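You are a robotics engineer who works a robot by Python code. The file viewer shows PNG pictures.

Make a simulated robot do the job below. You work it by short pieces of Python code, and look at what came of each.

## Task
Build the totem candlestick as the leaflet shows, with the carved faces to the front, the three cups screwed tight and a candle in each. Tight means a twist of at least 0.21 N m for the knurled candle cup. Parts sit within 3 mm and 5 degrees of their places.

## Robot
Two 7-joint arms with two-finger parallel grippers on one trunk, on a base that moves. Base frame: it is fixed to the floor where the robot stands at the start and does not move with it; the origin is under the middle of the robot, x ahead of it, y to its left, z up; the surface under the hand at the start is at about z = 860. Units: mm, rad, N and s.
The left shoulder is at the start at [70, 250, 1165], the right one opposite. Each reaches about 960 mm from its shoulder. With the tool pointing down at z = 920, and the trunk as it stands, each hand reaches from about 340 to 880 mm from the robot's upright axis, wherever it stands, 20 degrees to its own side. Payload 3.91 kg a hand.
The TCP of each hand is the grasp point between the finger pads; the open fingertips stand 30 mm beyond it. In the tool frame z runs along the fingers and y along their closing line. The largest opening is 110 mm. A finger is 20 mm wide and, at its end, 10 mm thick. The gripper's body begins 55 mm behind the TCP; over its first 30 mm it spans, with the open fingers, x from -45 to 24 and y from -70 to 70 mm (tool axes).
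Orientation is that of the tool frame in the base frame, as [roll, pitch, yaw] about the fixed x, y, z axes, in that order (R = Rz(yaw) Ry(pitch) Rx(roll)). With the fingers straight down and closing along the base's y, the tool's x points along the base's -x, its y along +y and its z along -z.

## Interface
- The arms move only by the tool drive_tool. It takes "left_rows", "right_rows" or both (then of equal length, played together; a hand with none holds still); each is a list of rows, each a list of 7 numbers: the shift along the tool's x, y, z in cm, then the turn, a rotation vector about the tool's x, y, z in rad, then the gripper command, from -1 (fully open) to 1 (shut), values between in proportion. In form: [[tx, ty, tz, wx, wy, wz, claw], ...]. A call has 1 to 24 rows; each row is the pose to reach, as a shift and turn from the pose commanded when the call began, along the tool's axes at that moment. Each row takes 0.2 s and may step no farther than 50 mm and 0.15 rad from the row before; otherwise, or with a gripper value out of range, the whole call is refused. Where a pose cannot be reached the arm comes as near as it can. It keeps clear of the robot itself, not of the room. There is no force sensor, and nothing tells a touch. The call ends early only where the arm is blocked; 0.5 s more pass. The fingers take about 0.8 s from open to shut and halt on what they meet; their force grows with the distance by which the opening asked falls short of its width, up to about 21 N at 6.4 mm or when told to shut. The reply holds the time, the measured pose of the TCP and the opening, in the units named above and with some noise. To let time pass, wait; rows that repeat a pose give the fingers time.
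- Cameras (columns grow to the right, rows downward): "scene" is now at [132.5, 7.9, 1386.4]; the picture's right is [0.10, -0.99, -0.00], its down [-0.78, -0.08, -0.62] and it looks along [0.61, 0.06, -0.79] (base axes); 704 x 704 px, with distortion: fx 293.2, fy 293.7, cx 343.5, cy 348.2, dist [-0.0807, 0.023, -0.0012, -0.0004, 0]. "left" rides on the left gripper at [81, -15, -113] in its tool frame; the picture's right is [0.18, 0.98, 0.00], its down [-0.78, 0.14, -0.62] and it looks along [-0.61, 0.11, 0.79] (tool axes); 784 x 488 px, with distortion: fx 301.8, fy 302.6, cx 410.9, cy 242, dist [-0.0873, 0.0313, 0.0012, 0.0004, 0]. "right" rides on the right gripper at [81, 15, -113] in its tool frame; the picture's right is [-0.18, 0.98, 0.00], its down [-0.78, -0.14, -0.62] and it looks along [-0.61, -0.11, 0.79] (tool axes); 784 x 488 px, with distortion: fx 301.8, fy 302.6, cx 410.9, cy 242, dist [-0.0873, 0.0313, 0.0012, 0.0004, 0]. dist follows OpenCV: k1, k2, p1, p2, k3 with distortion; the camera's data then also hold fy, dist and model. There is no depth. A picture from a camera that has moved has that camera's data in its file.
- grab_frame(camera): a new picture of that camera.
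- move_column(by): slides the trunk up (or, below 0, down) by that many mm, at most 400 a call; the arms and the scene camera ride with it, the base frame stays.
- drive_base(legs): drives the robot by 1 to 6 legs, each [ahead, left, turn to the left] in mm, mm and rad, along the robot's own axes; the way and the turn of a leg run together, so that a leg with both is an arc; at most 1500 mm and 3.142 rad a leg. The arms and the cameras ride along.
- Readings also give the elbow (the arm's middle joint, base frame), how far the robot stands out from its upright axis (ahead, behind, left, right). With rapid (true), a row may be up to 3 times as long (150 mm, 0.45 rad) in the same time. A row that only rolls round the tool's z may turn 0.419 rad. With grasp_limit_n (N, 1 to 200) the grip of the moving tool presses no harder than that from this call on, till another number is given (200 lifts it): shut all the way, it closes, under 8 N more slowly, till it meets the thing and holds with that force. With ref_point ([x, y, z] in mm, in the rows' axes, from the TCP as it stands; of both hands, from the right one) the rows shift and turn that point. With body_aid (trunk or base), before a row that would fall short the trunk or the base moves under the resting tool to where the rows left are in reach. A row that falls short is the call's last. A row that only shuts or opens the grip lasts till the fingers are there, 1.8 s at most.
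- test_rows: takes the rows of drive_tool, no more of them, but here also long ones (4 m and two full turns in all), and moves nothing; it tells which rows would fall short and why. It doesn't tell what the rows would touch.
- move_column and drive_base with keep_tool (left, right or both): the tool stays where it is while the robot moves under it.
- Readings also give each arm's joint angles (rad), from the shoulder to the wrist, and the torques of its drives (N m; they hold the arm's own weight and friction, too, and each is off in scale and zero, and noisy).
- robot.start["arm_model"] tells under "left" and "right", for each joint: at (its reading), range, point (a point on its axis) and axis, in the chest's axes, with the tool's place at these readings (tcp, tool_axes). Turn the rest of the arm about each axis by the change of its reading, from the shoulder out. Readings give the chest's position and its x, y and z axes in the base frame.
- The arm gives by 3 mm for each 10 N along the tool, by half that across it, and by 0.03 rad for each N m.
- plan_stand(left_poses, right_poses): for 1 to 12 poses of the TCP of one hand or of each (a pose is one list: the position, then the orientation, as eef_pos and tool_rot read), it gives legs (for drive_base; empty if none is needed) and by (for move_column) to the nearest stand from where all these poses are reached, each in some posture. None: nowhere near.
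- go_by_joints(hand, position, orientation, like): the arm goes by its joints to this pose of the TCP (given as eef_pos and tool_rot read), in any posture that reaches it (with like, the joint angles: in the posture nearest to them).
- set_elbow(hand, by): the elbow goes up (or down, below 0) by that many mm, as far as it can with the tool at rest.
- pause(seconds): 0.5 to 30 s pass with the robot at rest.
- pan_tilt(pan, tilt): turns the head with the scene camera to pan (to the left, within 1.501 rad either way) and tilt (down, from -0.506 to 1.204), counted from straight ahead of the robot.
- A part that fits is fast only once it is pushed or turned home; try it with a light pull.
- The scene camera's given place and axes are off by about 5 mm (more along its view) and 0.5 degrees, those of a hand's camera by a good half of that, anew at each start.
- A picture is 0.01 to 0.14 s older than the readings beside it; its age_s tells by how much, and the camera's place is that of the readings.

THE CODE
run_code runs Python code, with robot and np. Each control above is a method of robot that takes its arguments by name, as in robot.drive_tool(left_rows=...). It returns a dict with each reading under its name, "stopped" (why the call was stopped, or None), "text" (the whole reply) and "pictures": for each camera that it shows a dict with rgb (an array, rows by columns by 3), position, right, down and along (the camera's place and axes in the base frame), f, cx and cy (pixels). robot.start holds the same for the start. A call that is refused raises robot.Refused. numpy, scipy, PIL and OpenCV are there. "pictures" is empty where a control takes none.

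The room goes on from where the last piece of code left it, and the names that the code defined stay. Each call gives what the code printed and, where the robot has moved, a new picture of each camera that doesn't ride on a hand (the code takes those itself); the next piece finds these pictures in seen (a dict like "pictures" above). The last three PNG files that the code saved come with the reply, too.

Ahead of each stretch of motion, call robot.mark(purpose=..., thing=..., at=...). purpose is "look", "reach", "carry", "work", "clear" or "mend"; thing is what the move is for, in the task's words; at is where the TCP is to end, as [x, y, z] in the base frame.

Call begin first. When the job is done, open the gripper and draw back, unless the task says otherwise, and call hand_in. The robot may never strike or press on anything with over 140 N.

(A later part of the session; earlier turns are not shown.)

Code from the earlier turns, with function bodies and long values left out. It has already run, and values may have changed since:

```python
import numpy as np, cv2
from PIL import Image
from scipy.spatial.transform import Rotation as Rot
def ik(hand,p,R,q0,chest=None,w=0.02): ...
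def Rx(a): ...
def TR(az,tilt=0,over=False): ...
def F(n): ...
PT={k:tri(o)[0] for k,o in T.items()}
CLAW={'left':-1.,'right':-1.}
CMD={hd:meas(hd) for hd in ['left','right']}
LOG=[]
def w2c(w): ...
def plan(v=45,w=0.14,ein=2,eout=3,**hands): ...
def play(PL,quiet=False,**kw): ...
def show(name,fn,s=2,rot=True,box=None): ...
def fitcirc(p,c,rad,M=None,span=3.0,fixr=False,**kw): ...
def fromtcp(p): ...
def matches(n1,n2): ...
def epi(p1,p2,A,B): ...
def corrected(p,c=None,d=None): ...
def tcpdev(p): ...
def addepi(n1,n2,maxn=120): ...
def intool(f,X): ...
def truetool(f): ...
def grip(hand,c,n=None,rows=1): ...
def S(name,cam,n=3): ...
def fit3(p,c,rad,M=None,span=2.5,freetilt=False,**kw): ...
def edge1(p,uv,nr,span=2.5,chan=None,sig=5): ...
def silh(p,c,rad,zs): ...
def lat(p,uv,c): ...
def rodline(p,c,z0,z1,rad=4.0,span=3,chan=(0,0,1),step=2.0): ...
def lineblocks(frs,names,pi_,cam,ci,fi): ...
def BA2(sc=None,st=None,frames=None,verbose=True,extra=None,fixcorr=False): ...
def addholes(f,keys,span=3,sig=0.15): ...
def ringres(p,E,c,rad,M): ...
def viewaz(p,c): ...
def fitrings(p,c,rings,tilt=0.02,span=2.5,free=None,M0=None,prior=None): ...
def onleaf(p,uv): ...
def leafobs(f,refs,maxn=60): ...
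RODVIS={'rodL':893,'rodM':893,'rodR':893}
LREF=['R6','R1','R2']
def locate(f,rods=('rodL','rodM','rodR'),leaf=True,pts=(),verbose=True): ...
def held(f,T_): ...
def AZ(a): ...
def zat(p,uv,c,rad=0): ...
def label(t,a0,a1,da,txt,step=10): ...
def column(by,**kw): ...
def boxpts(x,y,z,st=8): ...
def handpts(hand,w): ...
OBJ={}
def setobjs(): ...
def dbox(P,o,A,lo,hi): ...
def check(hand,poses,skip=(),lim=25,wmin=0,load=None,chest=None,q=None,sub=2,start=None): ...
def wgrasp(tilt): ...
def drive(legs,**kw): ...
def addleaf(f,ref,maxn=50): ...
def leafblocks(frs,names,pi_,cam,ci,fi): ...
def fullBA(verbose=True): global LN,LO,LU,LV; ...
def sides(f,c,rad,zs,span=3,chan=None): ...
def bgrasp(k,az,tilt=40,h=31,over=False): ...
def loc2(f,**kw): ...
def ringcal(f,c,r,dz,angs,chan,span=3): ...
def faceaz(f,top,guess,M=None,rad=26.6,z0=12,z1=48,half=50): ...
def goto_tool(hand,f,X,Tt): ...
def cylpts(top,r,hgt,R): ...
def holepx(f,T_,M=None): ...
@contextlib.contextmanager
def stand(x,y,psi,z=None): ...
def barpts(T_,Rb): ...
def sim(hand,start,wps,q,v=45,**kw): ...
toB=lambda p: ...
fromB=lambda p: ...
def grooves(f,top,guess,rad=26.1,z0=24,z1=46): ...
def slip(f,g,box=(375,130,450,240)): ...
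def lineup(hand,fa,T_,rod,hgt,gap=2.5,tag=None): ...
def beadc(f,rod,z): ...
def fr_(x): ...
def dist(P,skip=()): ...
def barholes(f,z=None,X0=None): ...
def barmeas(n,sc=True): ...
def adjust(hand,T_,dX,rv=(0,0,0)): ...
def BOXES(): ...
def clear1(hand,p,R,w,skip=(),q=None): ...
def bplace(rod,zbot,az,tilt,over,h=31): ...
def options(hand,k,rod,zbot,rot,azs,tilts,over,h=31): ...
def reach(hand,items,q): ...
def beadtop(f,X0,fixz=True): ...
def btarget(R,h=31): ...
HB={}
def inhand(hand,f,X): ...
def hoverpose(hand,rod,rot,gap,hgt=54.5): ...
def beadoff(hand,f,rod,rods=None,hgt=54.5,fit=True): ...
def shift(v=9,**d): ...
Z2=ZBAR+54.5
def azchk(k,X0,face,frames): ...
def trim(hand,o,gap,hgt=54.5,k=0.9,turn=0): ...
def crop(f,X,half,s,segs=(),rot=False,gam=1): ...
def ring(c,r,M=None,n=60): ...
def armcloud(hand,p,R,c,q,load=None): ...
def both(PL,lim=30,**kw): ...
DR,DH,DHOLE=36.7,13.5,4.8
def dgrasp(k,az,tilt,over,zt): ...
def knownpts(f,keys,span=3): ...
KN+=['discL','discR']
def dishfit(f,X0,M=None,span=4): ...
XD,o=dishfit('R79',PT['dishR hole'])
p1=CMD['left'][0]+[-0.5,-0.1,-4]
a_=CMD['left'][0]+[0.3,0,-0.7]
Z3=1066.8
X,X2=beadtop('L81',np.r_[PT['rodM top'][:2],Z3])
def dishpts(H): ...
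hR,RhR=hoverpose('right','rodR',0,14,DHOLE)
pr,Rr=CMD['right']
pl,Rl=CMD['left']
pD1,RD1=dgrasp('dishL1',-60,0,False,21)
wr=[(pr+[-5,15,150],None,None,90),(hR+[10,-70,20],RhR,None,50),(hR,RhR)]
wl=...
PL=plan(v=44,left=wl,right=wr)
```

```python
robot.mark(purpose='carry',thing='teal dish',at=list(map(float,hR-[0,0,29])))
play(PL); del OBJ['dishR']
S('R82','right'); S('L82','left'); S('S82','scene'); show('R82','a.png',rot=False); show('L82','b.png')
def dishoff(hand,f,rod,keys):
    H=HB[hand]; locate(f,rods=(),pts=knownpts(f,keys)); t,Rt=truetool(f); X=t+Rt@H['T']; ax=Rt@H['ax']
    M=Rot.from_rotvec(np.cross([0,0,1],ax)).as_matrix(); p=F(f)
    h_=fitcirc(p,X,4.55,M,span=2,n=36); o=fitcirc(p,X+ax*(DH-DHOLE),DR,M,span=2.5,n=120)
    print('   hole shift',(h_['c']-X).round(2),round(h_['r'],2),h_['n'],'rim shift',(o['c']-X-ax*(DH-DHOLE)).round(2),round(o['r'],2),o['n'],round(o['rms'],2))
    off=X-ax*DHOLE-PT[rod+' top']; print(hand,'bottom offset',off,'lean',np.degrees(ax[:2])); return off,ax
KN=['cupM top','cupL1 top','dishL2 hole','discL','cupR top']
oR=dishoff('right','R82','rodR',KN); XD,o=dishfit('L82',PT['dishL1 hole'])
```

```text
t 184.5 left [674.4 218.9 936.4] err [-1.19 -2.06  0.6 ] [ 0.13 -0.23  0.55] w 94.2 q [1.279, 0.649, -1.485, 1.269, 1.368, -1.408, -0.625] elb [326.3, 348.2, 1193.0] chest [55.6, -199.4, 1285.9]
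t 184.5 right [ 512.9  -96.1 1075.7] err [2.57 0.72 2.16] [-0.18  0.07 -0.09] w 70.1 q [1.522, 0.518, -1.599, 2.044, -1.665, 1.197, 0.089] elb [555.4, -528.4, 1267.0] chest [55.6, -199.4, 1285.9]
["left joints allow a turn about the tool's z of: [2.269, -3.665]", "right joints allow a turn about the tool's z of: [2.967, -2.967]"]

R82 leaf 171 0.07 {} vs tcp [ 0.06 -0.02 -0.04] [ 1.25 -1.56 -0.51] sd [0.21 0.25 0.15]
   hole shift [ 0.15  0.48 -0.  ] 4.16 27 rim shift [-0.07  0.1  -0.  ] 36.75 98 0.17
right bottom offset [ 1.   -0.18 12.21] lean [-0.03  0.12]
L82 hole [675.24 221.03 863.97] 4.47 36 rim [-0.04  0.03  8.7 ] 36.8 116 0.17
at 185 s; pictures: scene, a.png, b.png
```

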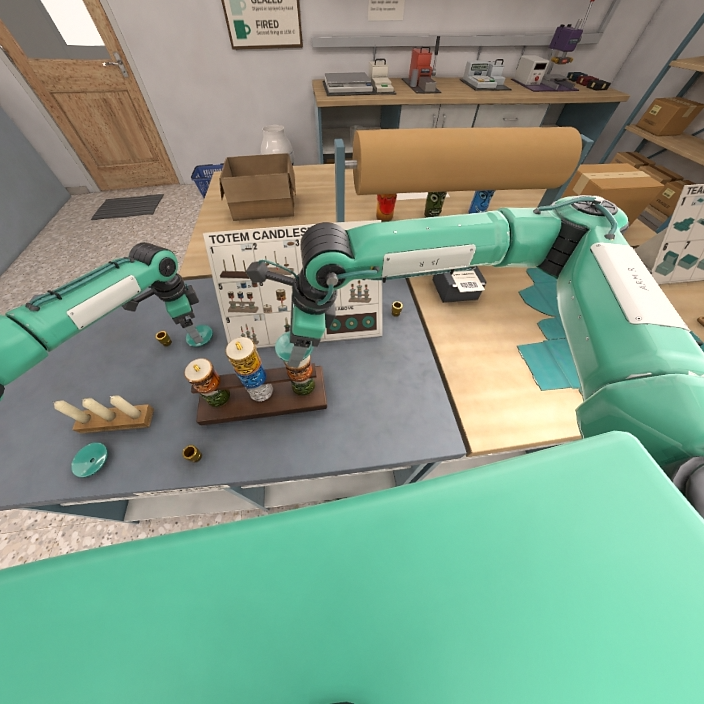

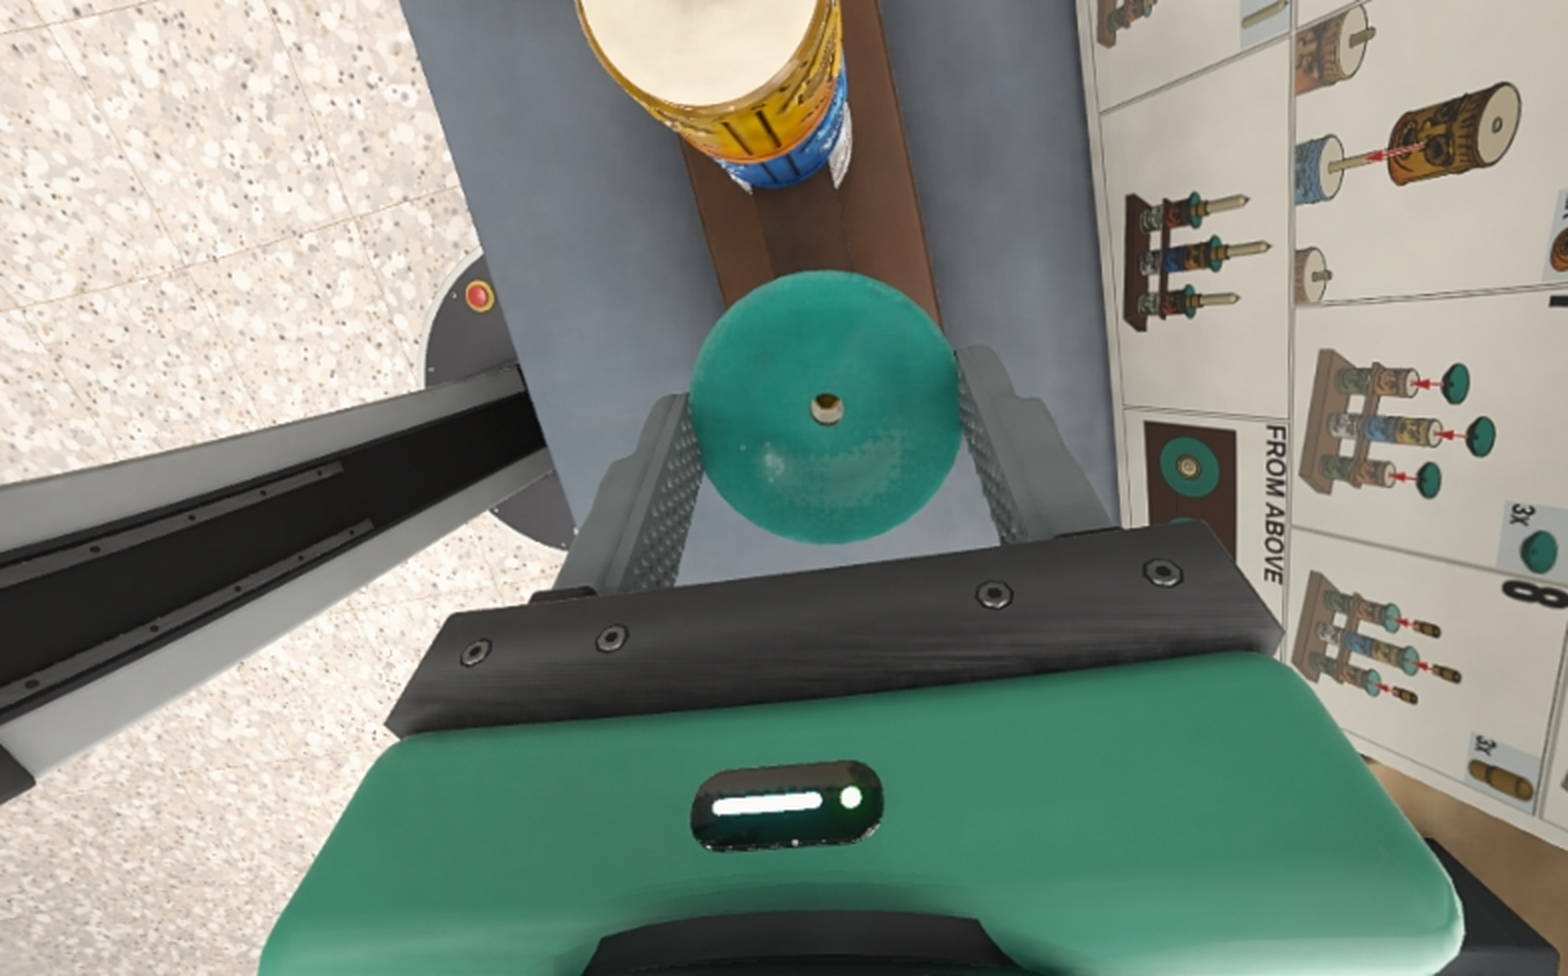

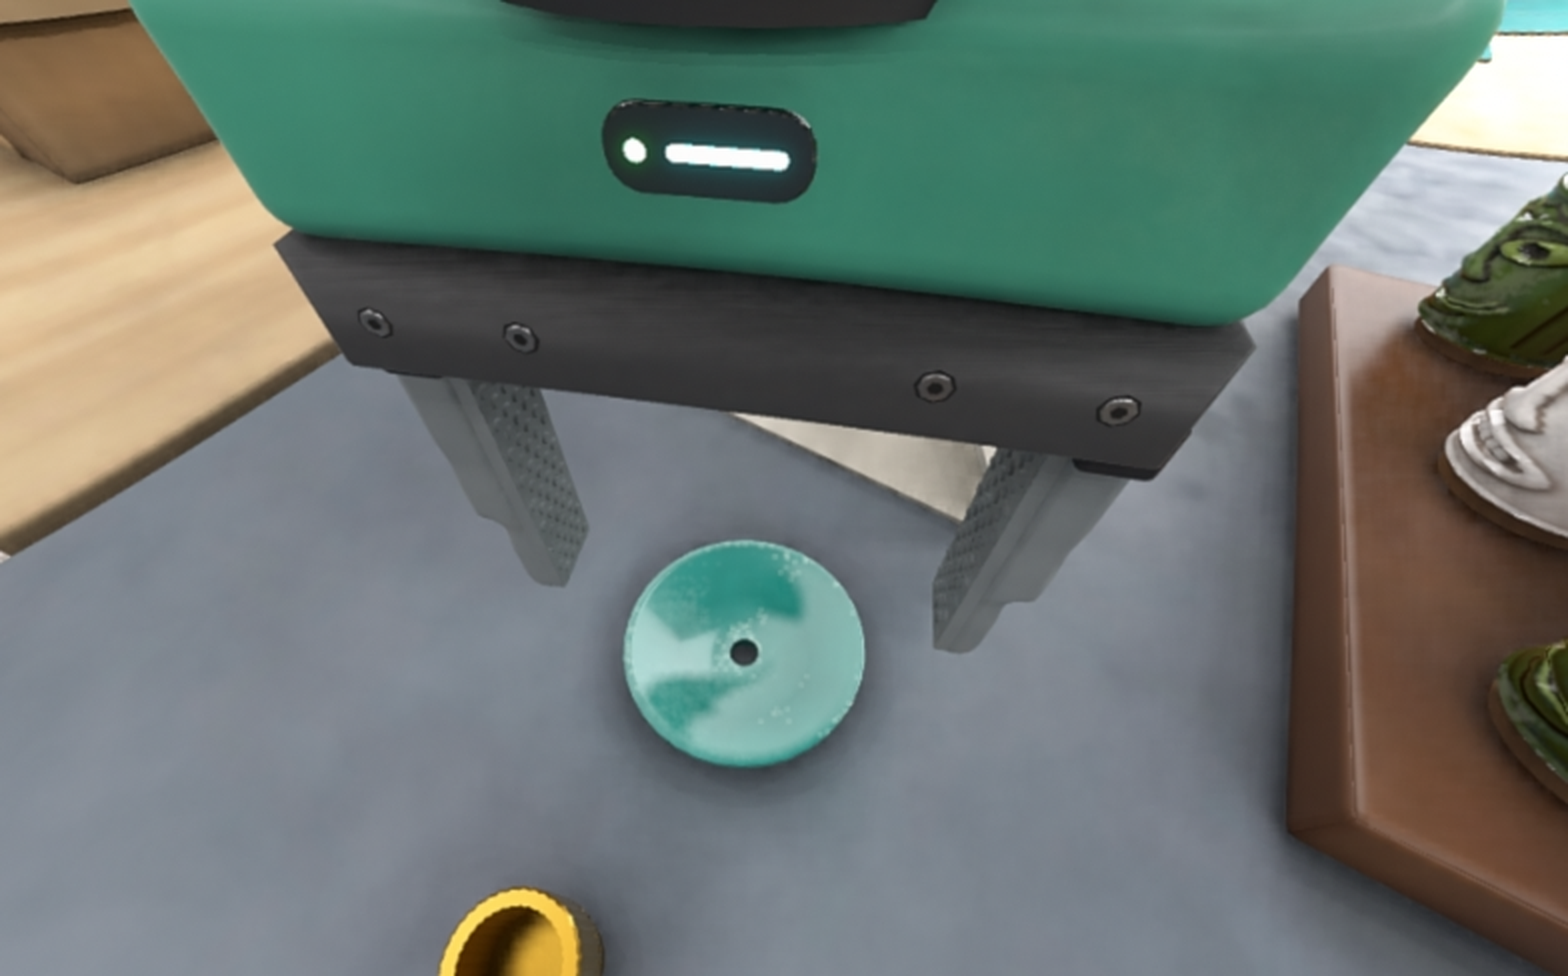

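```python
print('blue grooves',grooves('R82',np.r_[PT['rodM top'][:2]+[-0.3,0.2],1012.3],279.3),'yellow',grooves('R82',np.r_[PT['rodM top'][:2]+[-0.3,-0.3],Z3],279.3))
gD=goto_tool('left','L82',XD+[0,0,DH-DHOLE],np.array([0,0,21])); print(gD-pD1)
PL=plan(v=13,ein=1,eout=2,right=[trim('right',oR,2.5,DHOLE)],left=[(gD,RD1,w2c(88))]); check('left',PL['left'],lim=35); play(PL)
S('R83','right'); S('L83','left'); oR=dishoff('right','R83','rodR',KN); XD,o=dishfit('L83',PT['dishL1 hole']); print(intool('L83',XD+[0,0,DH-DHOLE]))
Image.fromarray(crop('R83',held('R83',HB['right']['T']),20,16,[ring(PT['rodR top'],2.9)])).save('a.png')
```

```text
blue grooves (np.float64(279.8), -0.65) yellow (np.float64(278.6), -0.79)
[ 0.68  1.7  -0.57]
left ik err 0.0 q [ 1.22  0.61 -1.5   1.18  1.35 -1.34 -0.68] elbow [ 334.  334. 1171.] | finger-table 4@4, finger-dishL1 5@4, body-leaflet 33@4
t 186.3 right [ 512.4  -97.3 1064. ] err [ 2.95 -0.58  0.18] [-0.3   0.15 -0.05] w 70.1 q [1.506, 0.517, -1.609, 2.044, -1.686, 1.187, 0.093] elb [556.2, -532.1, 1263.9] chest [55.6, -199.4, 1285.9]
t 186.3 left [675.6 222.1 893.7] err [-0.67 -0.56  0.47] [-0.01 -0.44  0.44] w 87.6 q [1.22, 0.623, -1.487, 1.208, 1.34, -1.344, -0.653] elb [326.6, 338.7, 1170.7] chest [55.6, -199.4, 1285.9]
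["left joints allow a turn about the tool's z of: [2.269, -3.665]", "right joints allow a turn about the tool's z of: [2.967, -2.967]"]

R83 leaf 180 0.08 {} vs tcp [ 0.09 -0.05 -0.04] [ 0.63 -0.28  1.37] sd [0.23 0.28 0.16]
   hole shift [-0.13 -0.03  0.  ] 4.65 27 rim shift [-0.07  0.1  -0.  ] 36.75 99 0.18
right bottom offset [-0.1   0.    2.35] lean [0.04 0.09]
L83 hole [675.38 222.01 863.97] 4.51 36 rim [-0.06  0.02  8.7 ] 36.78 93 0.17
[ 0.19 -0.31 21.04]
at 186 s; pictures: scene, a.png
```

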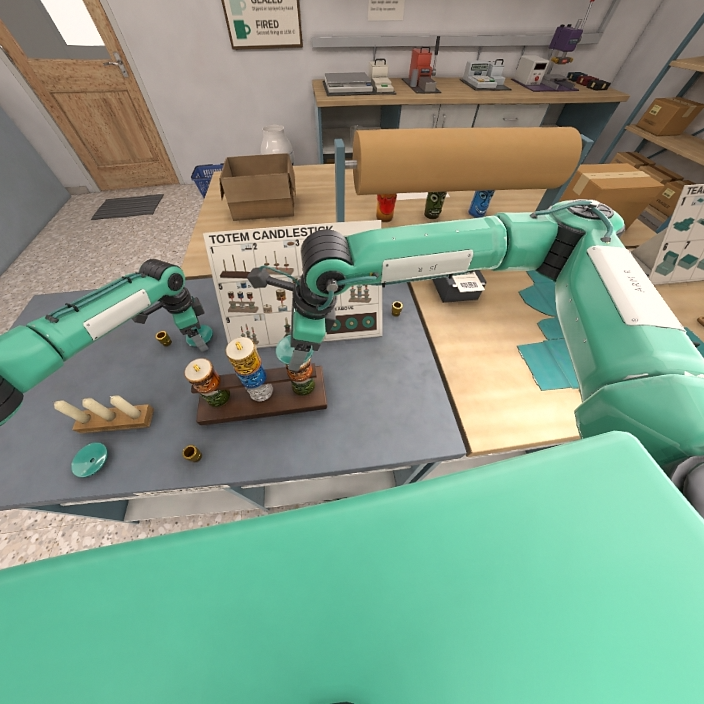

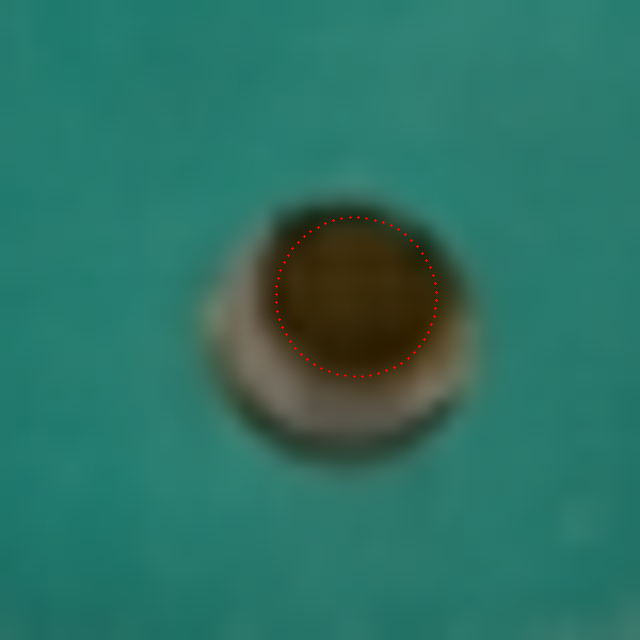

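```python
pl,Rl=CMD['left']; pr,Rr=CMD['right']
PL=plan(v=4.5,ein=1,eout=1,right=[(pr+[0.05,0,-16.5],Rr)]); n=len(PL['right']); pl2=pl+Rl@[0.1,-0.2,0]
PL['left']=[(pl2,Rl,w2c(w_)) for w_ in np.linspace(88,68.5,n+1)[1:]]
play(PL)
S('R84','right'); S('L84','left'); oR=dishoff('right','R84','rodR',KN); XD,o=dishfit('L84',PT['dishL1 hole']); print(intool('L84',XD+[0,0,DH-DHOLE]))
show('R84','a.png',rot=False); show('L84','b.png')
```

```text
t 187.8 right [ 512.5  -97.3 1049.2] err [ 3.   -0.58  1.88] [-0.29  0.04 -0.09] w 70.1 q [1.482, 0.517, -1.625, 2.039, -1.717, 1.171, 0.089] elb [558.2, -531.3, 1255.1] chest [55.6, -199.3, 1285.9]
t 187.8 left [675.7 221.6 893.6] err [-0.35 -1.05  0.37] [-0.2  -0.22  0.49] w 71.2 q [1.218, 0.621, -1.485, 1.204, 1.344, -1.347, -0.656] elb [329.0, 338.1, 1169.6] chest [55.6, -199.3, 1285.9]
["left joints allow a turn about the tool's z of: [2.269, -3.665]", "right joints allow a turn about the tool's z of: [2.967, -2.967]"]

R84 leaf 173 0.08 {} vs tcp [ 0.06 -0.01 -0.03] [ 0.83 -0.68  0.15] sd [0.19 0.23 0.14]
   hole shift [ 0.06  0.17 -0.  ] 4.53 27 rim shift [-0.06  0.11 -0.  ] 36.75 98 0.17
right bottom offset [  0.17  -0.5  -13.64] lean [-0.03  0.12]
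L84 hole [675.39 221.86 863.97] 4.55 36 rim [-0.01 -0.01  8.7 ] 36.91 78 0.17
[ 0.49 -0.12 20.83]
at 188 s; pictures: scene, a.png, b.png
```

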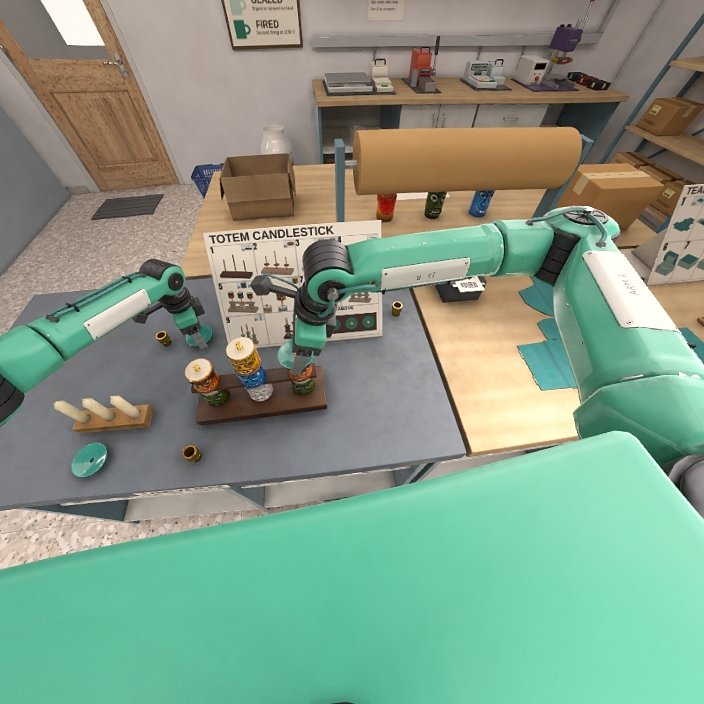

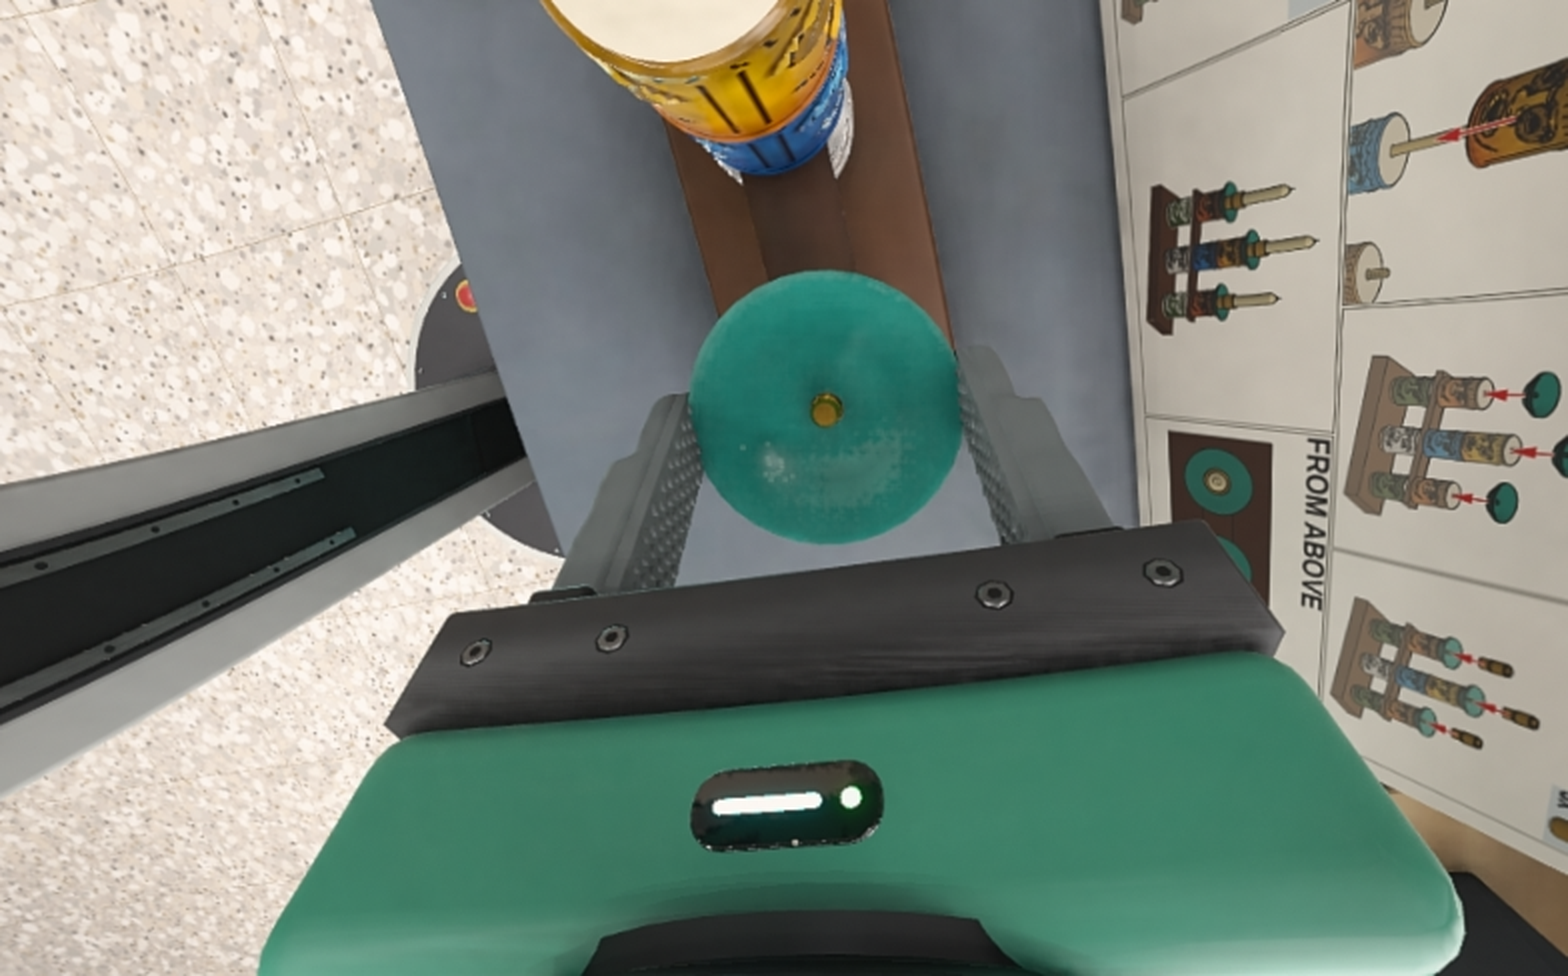

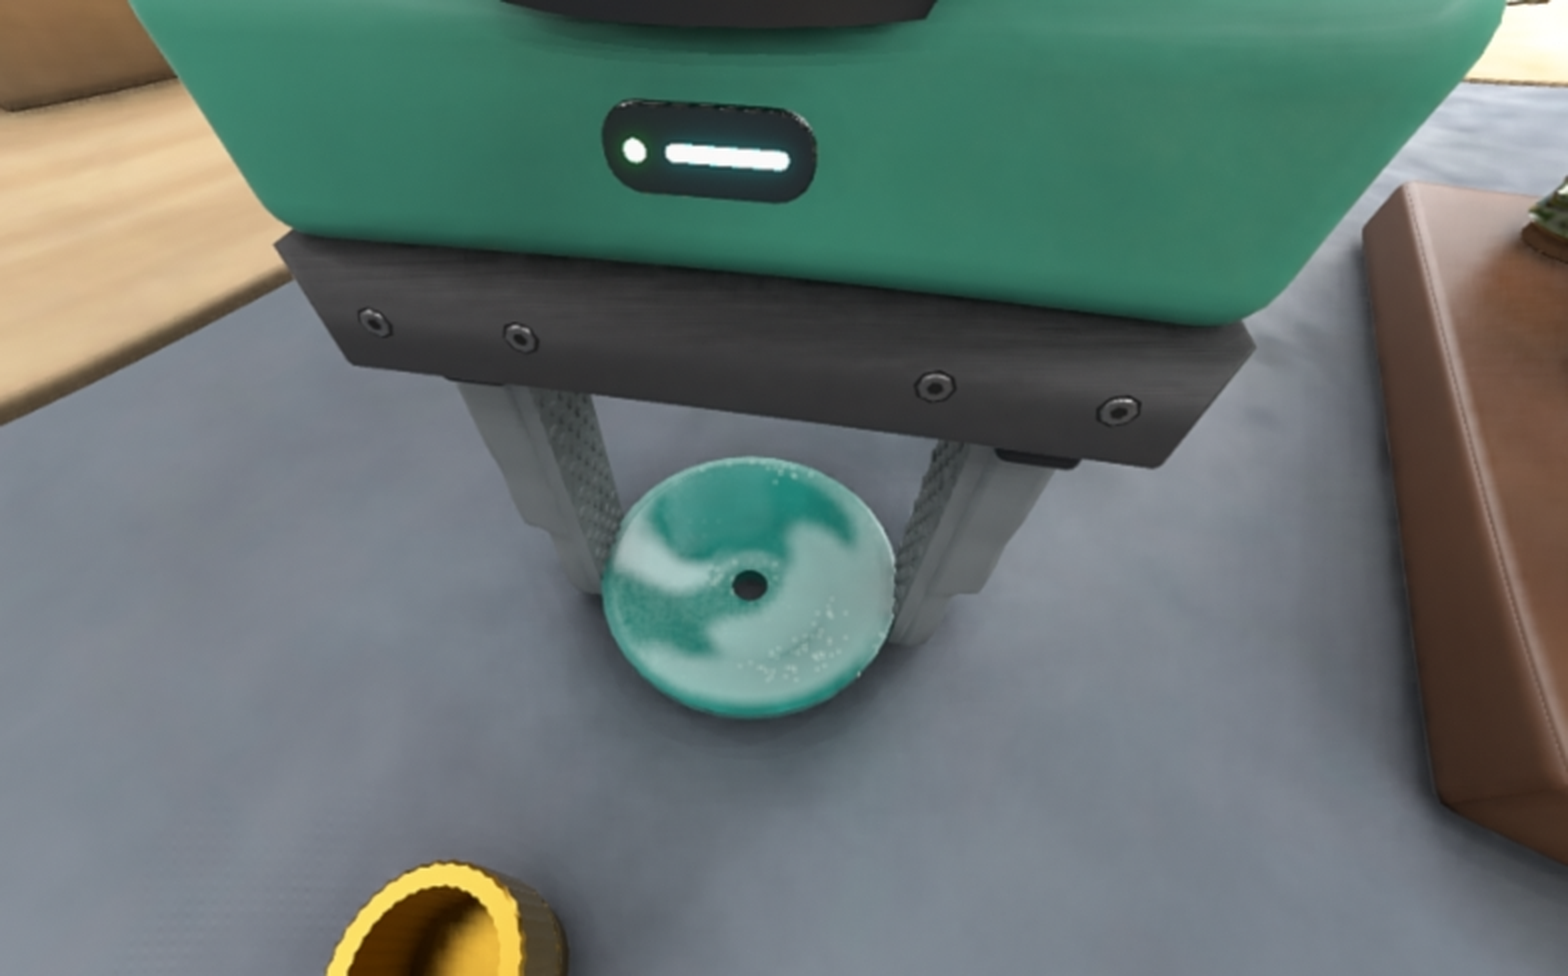

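```python
inhand('left','L84',XD)
robot.mark(purpose='clear',thing='teal dish',at=list(map(float,CMD['right'][0]-[0,0,1.1])))
a_=CMD['right'][0]+[-0.1,0.3,-1.1]
play({'right':[(a_,CMD['right'][1],CLAW['right']),(a_,CMD['right'][1],w2c(90))]})
OBJ['dish2R']=(PT['rodR top'][:2],37.5,Z2+4,Z2+15.3)
S('R85','right'); locate('R85',rods=()); p=F('R85'); o=fitcirc(p,np.r_[PT['rodR top'][:2],1012.3+DH],DR,span=3,n=120); print('dish rim',o['c']-PT['rodR top'],o['r'],o['n'])
CUPT=12
pC=PT['cupR top']+[0,0,CUPT]; print(pC)
for azc in (-100,-90,-83,-75):
    R=TR(azc,0,True); print(azc,clear1('right',pC,R,44,('cupR','table')),clear1('right',pC+[0,0,60],R,44,('cupR','table')),ik('right',pC,R,[1.37,0.66,-1.76,1.28,-1.63,1.23,2.3]))
T=np.array([[l['left_joint torques'][6],l['right_joint torques'][6]] for l in LOG if 'left_joint torques' in l]); print(T[-45:].T)
ims=[crop(f,PT['cupR top']-[0,0,18],40,8,rot=r_) for f,r_ in(('R27',True),('R53',False),('R77',False))]; Image.fromarray(np.hstack(ims)).save('a.png')
```

```text
t 188.4 right [ 512.6  -96.9 1048.7] err [ 3.2  -0.48  2.48] [-0.3   0.15 -0.05] w 90.2 q [1.48, 0.515, -1.627, 2.035, -1.717, 1.171, 0.089] elb [557.9, -528.9, 1249.3] chest [55.6, -199.3, 1285.9]
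["right joints allow a turn about the tool's z of: [2.967, -2.967]"]
R85 leaf 161 0.07 {} vs tcp [ 0.06 -0.02 -0.03] [ 0.85 -0.49 -0.11] sd [0.19 0.23 0.14]
dish rim [ 0.15  0.02 -1.42] 36.84667699962052 112
[ 774.36 -337.28  907.81]
-100 [(3, 'body-leaflet'), (13, 'wrist-leaflet')] [(13, 'body-leaflet'), (25, 'wrist-leaflet')] (array([ 1.38,  0.67, -1.76,  1.3 , -1.64,  1.24,  2.61]), np.float64(0.004268372768354742), np.float64(4.426150224929689e-05))
-90 [(9, 'body-leaflet'), (13, 'wrist-leaflet')] [(13, 'body-leaflet'), (25, 'wrist-leaflet')] (array([ 1.38,  0.67, -1.76,  1.3 , -1.64,  1.24,  2.44]), np.float64(0.0021415674344924763), np.float64(2.0564976127552176e-05))
-83 [(12, 'body-leaflet'), (14, 'wrist-leaflet')] [(13, 'body-leaflet'), (25, 'wrist-leaflet')] (array([ 1.38,  0.67, -1.76,  1.3 , -1.64,  1.23,  2.32]), np.float64(0.0007067814322453175), np.float64(4.299921348108858e-06))
-75 [(11, 'body-leaflet'), (13, 'wrist-leaflet')] [(6, 'body-leaflet'), (25, 'wrist-leaflet')] (array([ 1.38,  0.67, -1.76,  1.3 , -1.64,  1.23,  2.18]), np.float64(0.001160947778107199), np.float64(1.536385138783255e-05))
[[-0.11 -0.13 -0.14 -0.19 -0.18 -0.09 -0.15 -0.17 -0.17 -0.15 -0.2  -0.11 -0.14 -0.16 -0.09 -0.14 -0.15 -0.19 -0.09 -0.16 -0.14 -0.08 -0.09 -0.24 -0.16 -0.17
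  -0.12 -0.22 -0.2  -0.19 -0.17 -0.13 -0.18 -0.17 -0.13 -0.18 -0.22 -0.19 -0.14 -0.11 -0.19 -0.13 -0.12 -0.2  -0.16]
 [-0.03 -0.04 -0.11 -0.01 -0.04 -0.11 -0.08 -0.12  0.05 -0.11 -0.01 -0.1  -0.07 -0.15 -0.03 -0.08 -0.08 -0.04 -0.05 -0.02 -0.01 -0.11 -0.03 -0.07 -0.1  -0.03
  -0.08 -0.04 -0.04 -0.02 -0.02 -0.05 -0.11  0.01 -0.09 -0.08 -0.09 -0.02 -0.08 -0.07 -0.02 -0.12 -0.04 -0.05 -0.04]]
at 188 s; pictures: scene, a.png
```

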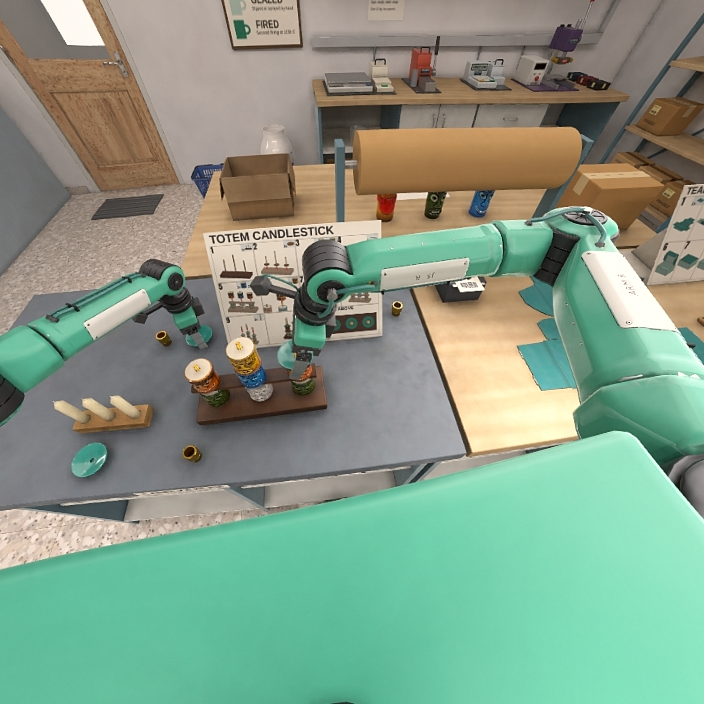

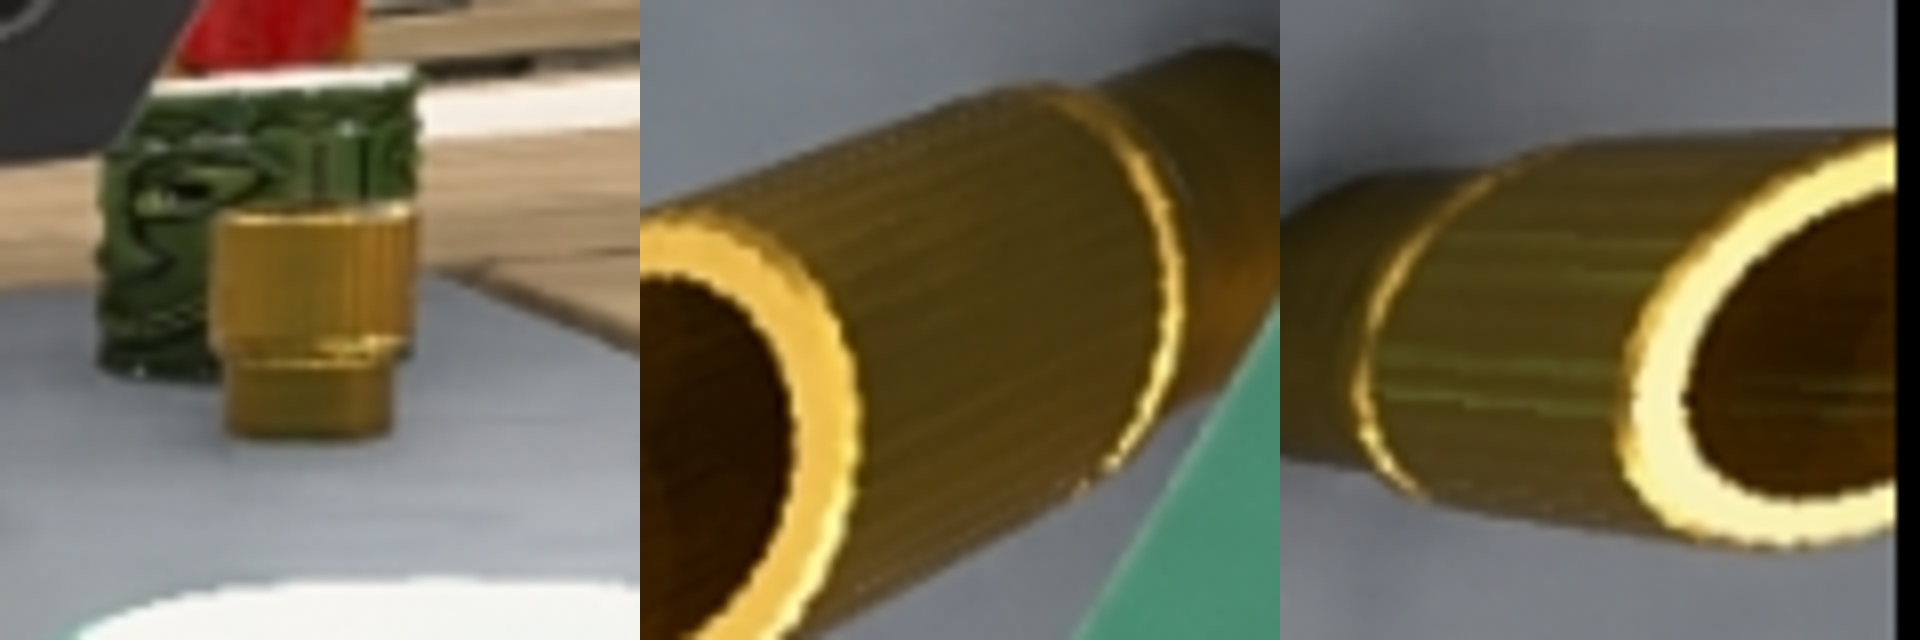

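```python
RC=TR(-83,0,True); pr,Rr=CMD['right']; pl,Rl=CMD['left']
hL,RhL=hoverpose('left','rodL',-5,14,DHOLE)
wr=[(pr+[2,-20,55],Rr,None,30),([630,-330,1110],TR(10,5,True),w2c(70),120),(pC+[-10,-55,150],TR(-75,0,True),w2c(52),70),(pC+[3,-14,42],RC,w2c(52))]
wl=[(pl+[-12,12,150],None,None,90),(hL+[65,45,22],RhL,None,50),(hL,RhL)]
PL=plan(v=44,w=0.147,left=wl,right=wr)
if both(PL,lim=45,left=dict(load=dishpts(HB['left']),skip=('dishL1','table'))): pass
```

```text
left ik err 0.0 q [ 1.39  0.89 -1.41  2.1   1.48 -1.64 -0.14] elbow [ 261.  406. 1241.] | load-rodL 14@25, finger-rodL 26@22, load-red2L 29@25, finger-red2L 34@25, body-leaflet 34@0, load-yellow3 36@25, load-cupL1 39@2
right ik err 0.0 q [ 1.41  0.72 -1.69  1.35 -1.64  1.32  2.3 ] elbow [ 527. -608. 1233.] | finger-dish2R 4@0, finger-red2R 15@0, finger-cupR 26@25, body-leaflet 27@25, wrist-leaflet 33@25, finger-rodR 37@0
arms apart 242 @ 0 | 26 every row is in reach
at 188 s; pictures: scene
```

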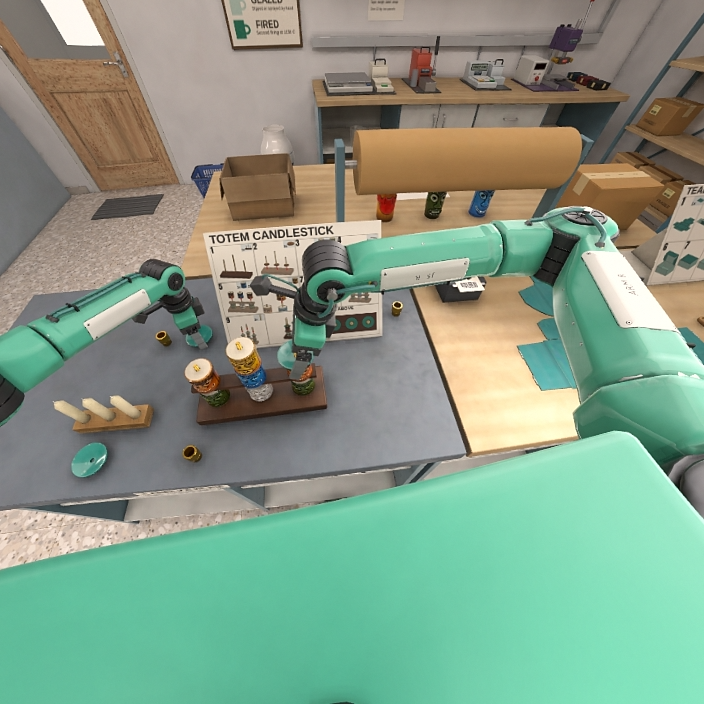

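```python
wr=[(pr+[2,-20,50],TR(92,18,True),None,30),([630,-330,1100],TR(10,5,True),w2c(70),120),(pC+[-10,-55,130],TR(-72,0,True),w2c(52),70),(pC+[3,-14,42],RC,w2c(52))]
for ein,eout in((2,2),(1,2),(1,1)):
    PL=plan(v=46,w=0.149,ein=ein,eout=eout,left=wl,right=wr)
    if len(PL['left'])<=24: break
print(ein,eout)
if both(PL,lim=40,left=dict(load=dishpts(HB['left']),skip=('dishL1','table'))):
    robot.mark(purpose='carry',thing='teal dish',at=list(map(float,hL-[0,0,29])))
    play(PL); del OBJ['dishL1']
    S('R86','right'); S('L86','left'); S('S86','scene'); show('R86','a.png',rot=True); show('L86','b.png')
    KN=['cupM top','cupL1 top','dishL2 hole']; oL=dishoff('left','L86','rodL',KN)
```

```text
2 2
left ik err 0.0 q [ 1.39  0.89 -1.41  2.1   1.48 -1.64 -0.14] elbow [ 261.  406. 1241.] | load-rodL 14@23, finger-rodL 26@21, load-red2L 29@23, finger-red2L 34@23, body-leaflet 34@0, load-yellow3 36@23, load-cupL1 39@2
right ik err 0.0 q [ 1.4   0.72 -1.68  1.35 -1.65  1.33  2.3 ] elbow [ 527. -609. 1231.] | finger-dish2R 4@0, finger-red2R 15@0, finger-cupR 26@23, body-leaflet 27@23, wrist-leaflet 33@23, finger-rodR 37@0
arms apart 243 @ 0 | 24 every row is in reach
t 194.4 left [ 478.4  104.7 1074.8] err [-2.2  -3.49 -0.4 ] [-0.22 -0.2   0.28] w 71.2 q [1.403, 0.892, -1.424, 2.121, 1.484, -1.632, -0.126] elb [256.3, 405.9, 1245.2] chest [53.9, -199.9, 1285.1]
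t 194.4 right [ 781.8 -351.6  953.7] err [ 4.44 -0.32  3.89] [-0.36 -0.37 -0.08] w 51.9 q [1.408, 0.724, -1.674, 1.349, -1.656, 1.335, 2.306] elb [522.5, -609.1, 1234.5] chest [53.9, -199.9, 1285.1]
["left joints allow a turn about the tool's z of: [2.793, -3.142]", "right joints allow a turn about the tool's z of: [0.698, -5.236]"]
cupL1 top [-1.59 -1.27] | 
L86 leaf 4 0.05 {} vs tcp [ 0.   -0.03 -0.02] [1.49 0.14 0.2 ] sd [0.32 0.27 0.31]
   hole shift [-0.01  0.08 -0.  ] 4.58 36 rim shift [ 0.83 -0.93  0.  ] 36.01 86 0.25
left bottom offset [-0.28 -2.28 13.55] lean [-0.03  0.  ]
at 194 s; pictures: scene, a.png, b.png
```

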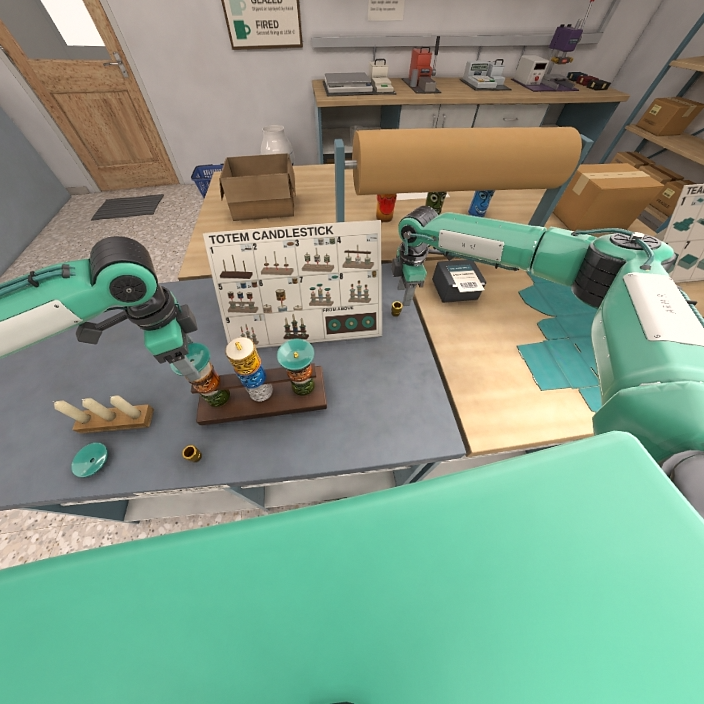

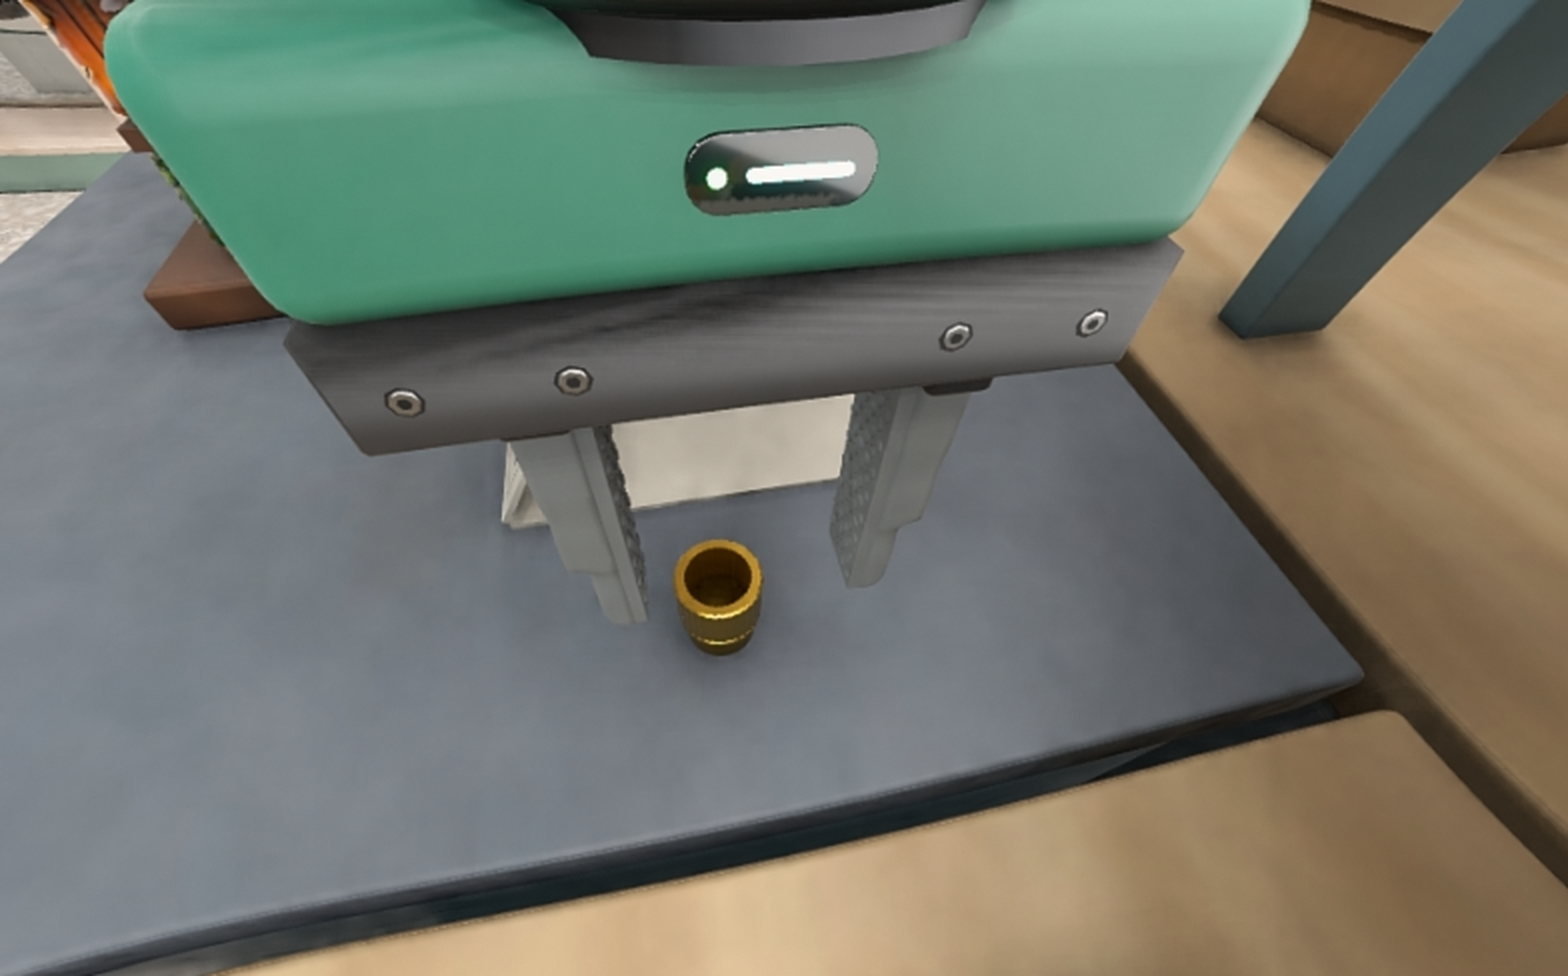

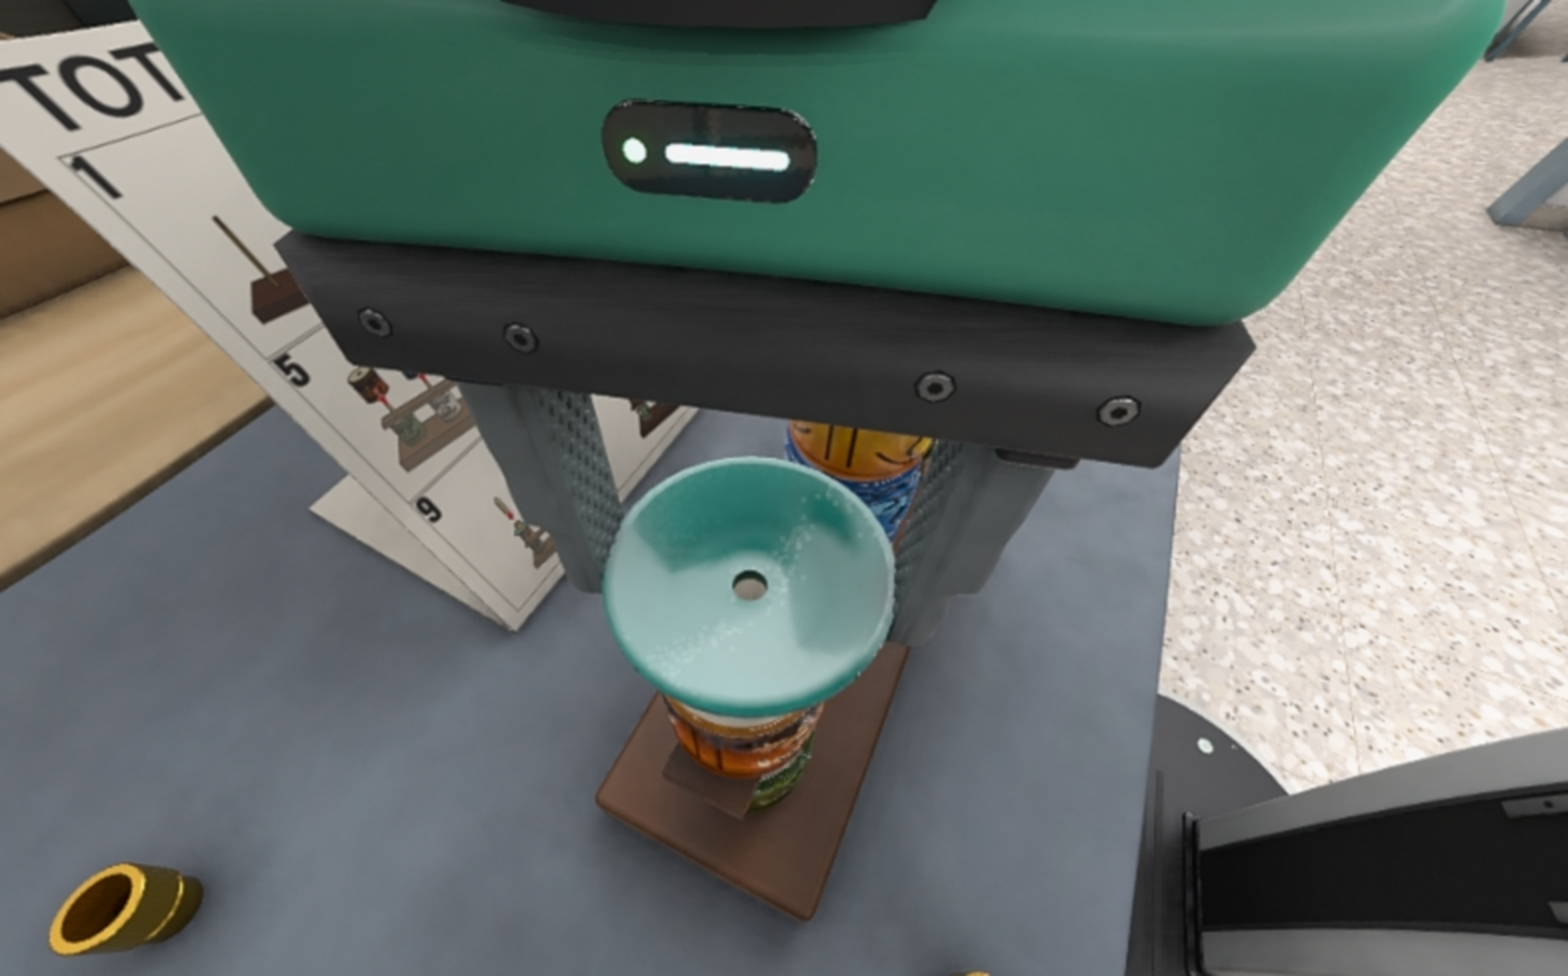

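```python
print(LREF)
LREF+= [f for f in ('L65','L67','L68') if f not in LREF]
oL=dishoff('left','L86','rodL',KN)
locate('S86',rods=(),pts=knownpts('S86',KN)); p=F('S86'); X=held('L86',HB['left']['T'])
o=fitcirc(p,X+[0,0,DH-DHOLE],DR,span=1.5,n=120,fixr=True,chan=(0,-0.5,0)); print('scene rim',o['c']-PT['rodL top'],o['n'],o['rms'])
o=fitcirc(p,np.r_[PT['rodR top'][:2],1012.3+DH],DR,span=1.5,n=120,fixr=True,chan=(0,-0.5,0)); print('scene rim R',o['c']-PT['rodR top'],o['n'],o['rms'])
Image.fromarray(crop('S86',X,30,16,[ring(X+[0,0,DH-DHOLE],DR),ring(X,4.5,n=16)])).save('a.png')
```

```text
['R6', 'R1', 'R2']
cupL1 top [-0.09 -0.12] | 
L86 leaf 12 0.03 {} vs tcp [ 0.   -0.03 -0.02] [1.5  0.13 0.21] sd [0.3  0.25 0.27]
   hole shift [-0.01  0.08 -0.  ] 4.58 36 rim shift [ 0.83 -0.93  0.  ] 36.01 86 0.25
left bottom offset [-0.27 -2.29 13.56] lean [-0.03  0.  ]
cupM top [-0.02  0.04] | 
S86 leaf 52 0.05 {} vs tcp [0.01 0.   0.01] [ 0.02  0.12 -0.08] sd [0.24 0.23 0.24]
scene rim [-0.66 -2.85 27.06] 24 0.1436887036121225
scene rim R [-0.5  -0.64 -1.42] 92 0.1903007879327772
at 194 s; pictures: a.png
```

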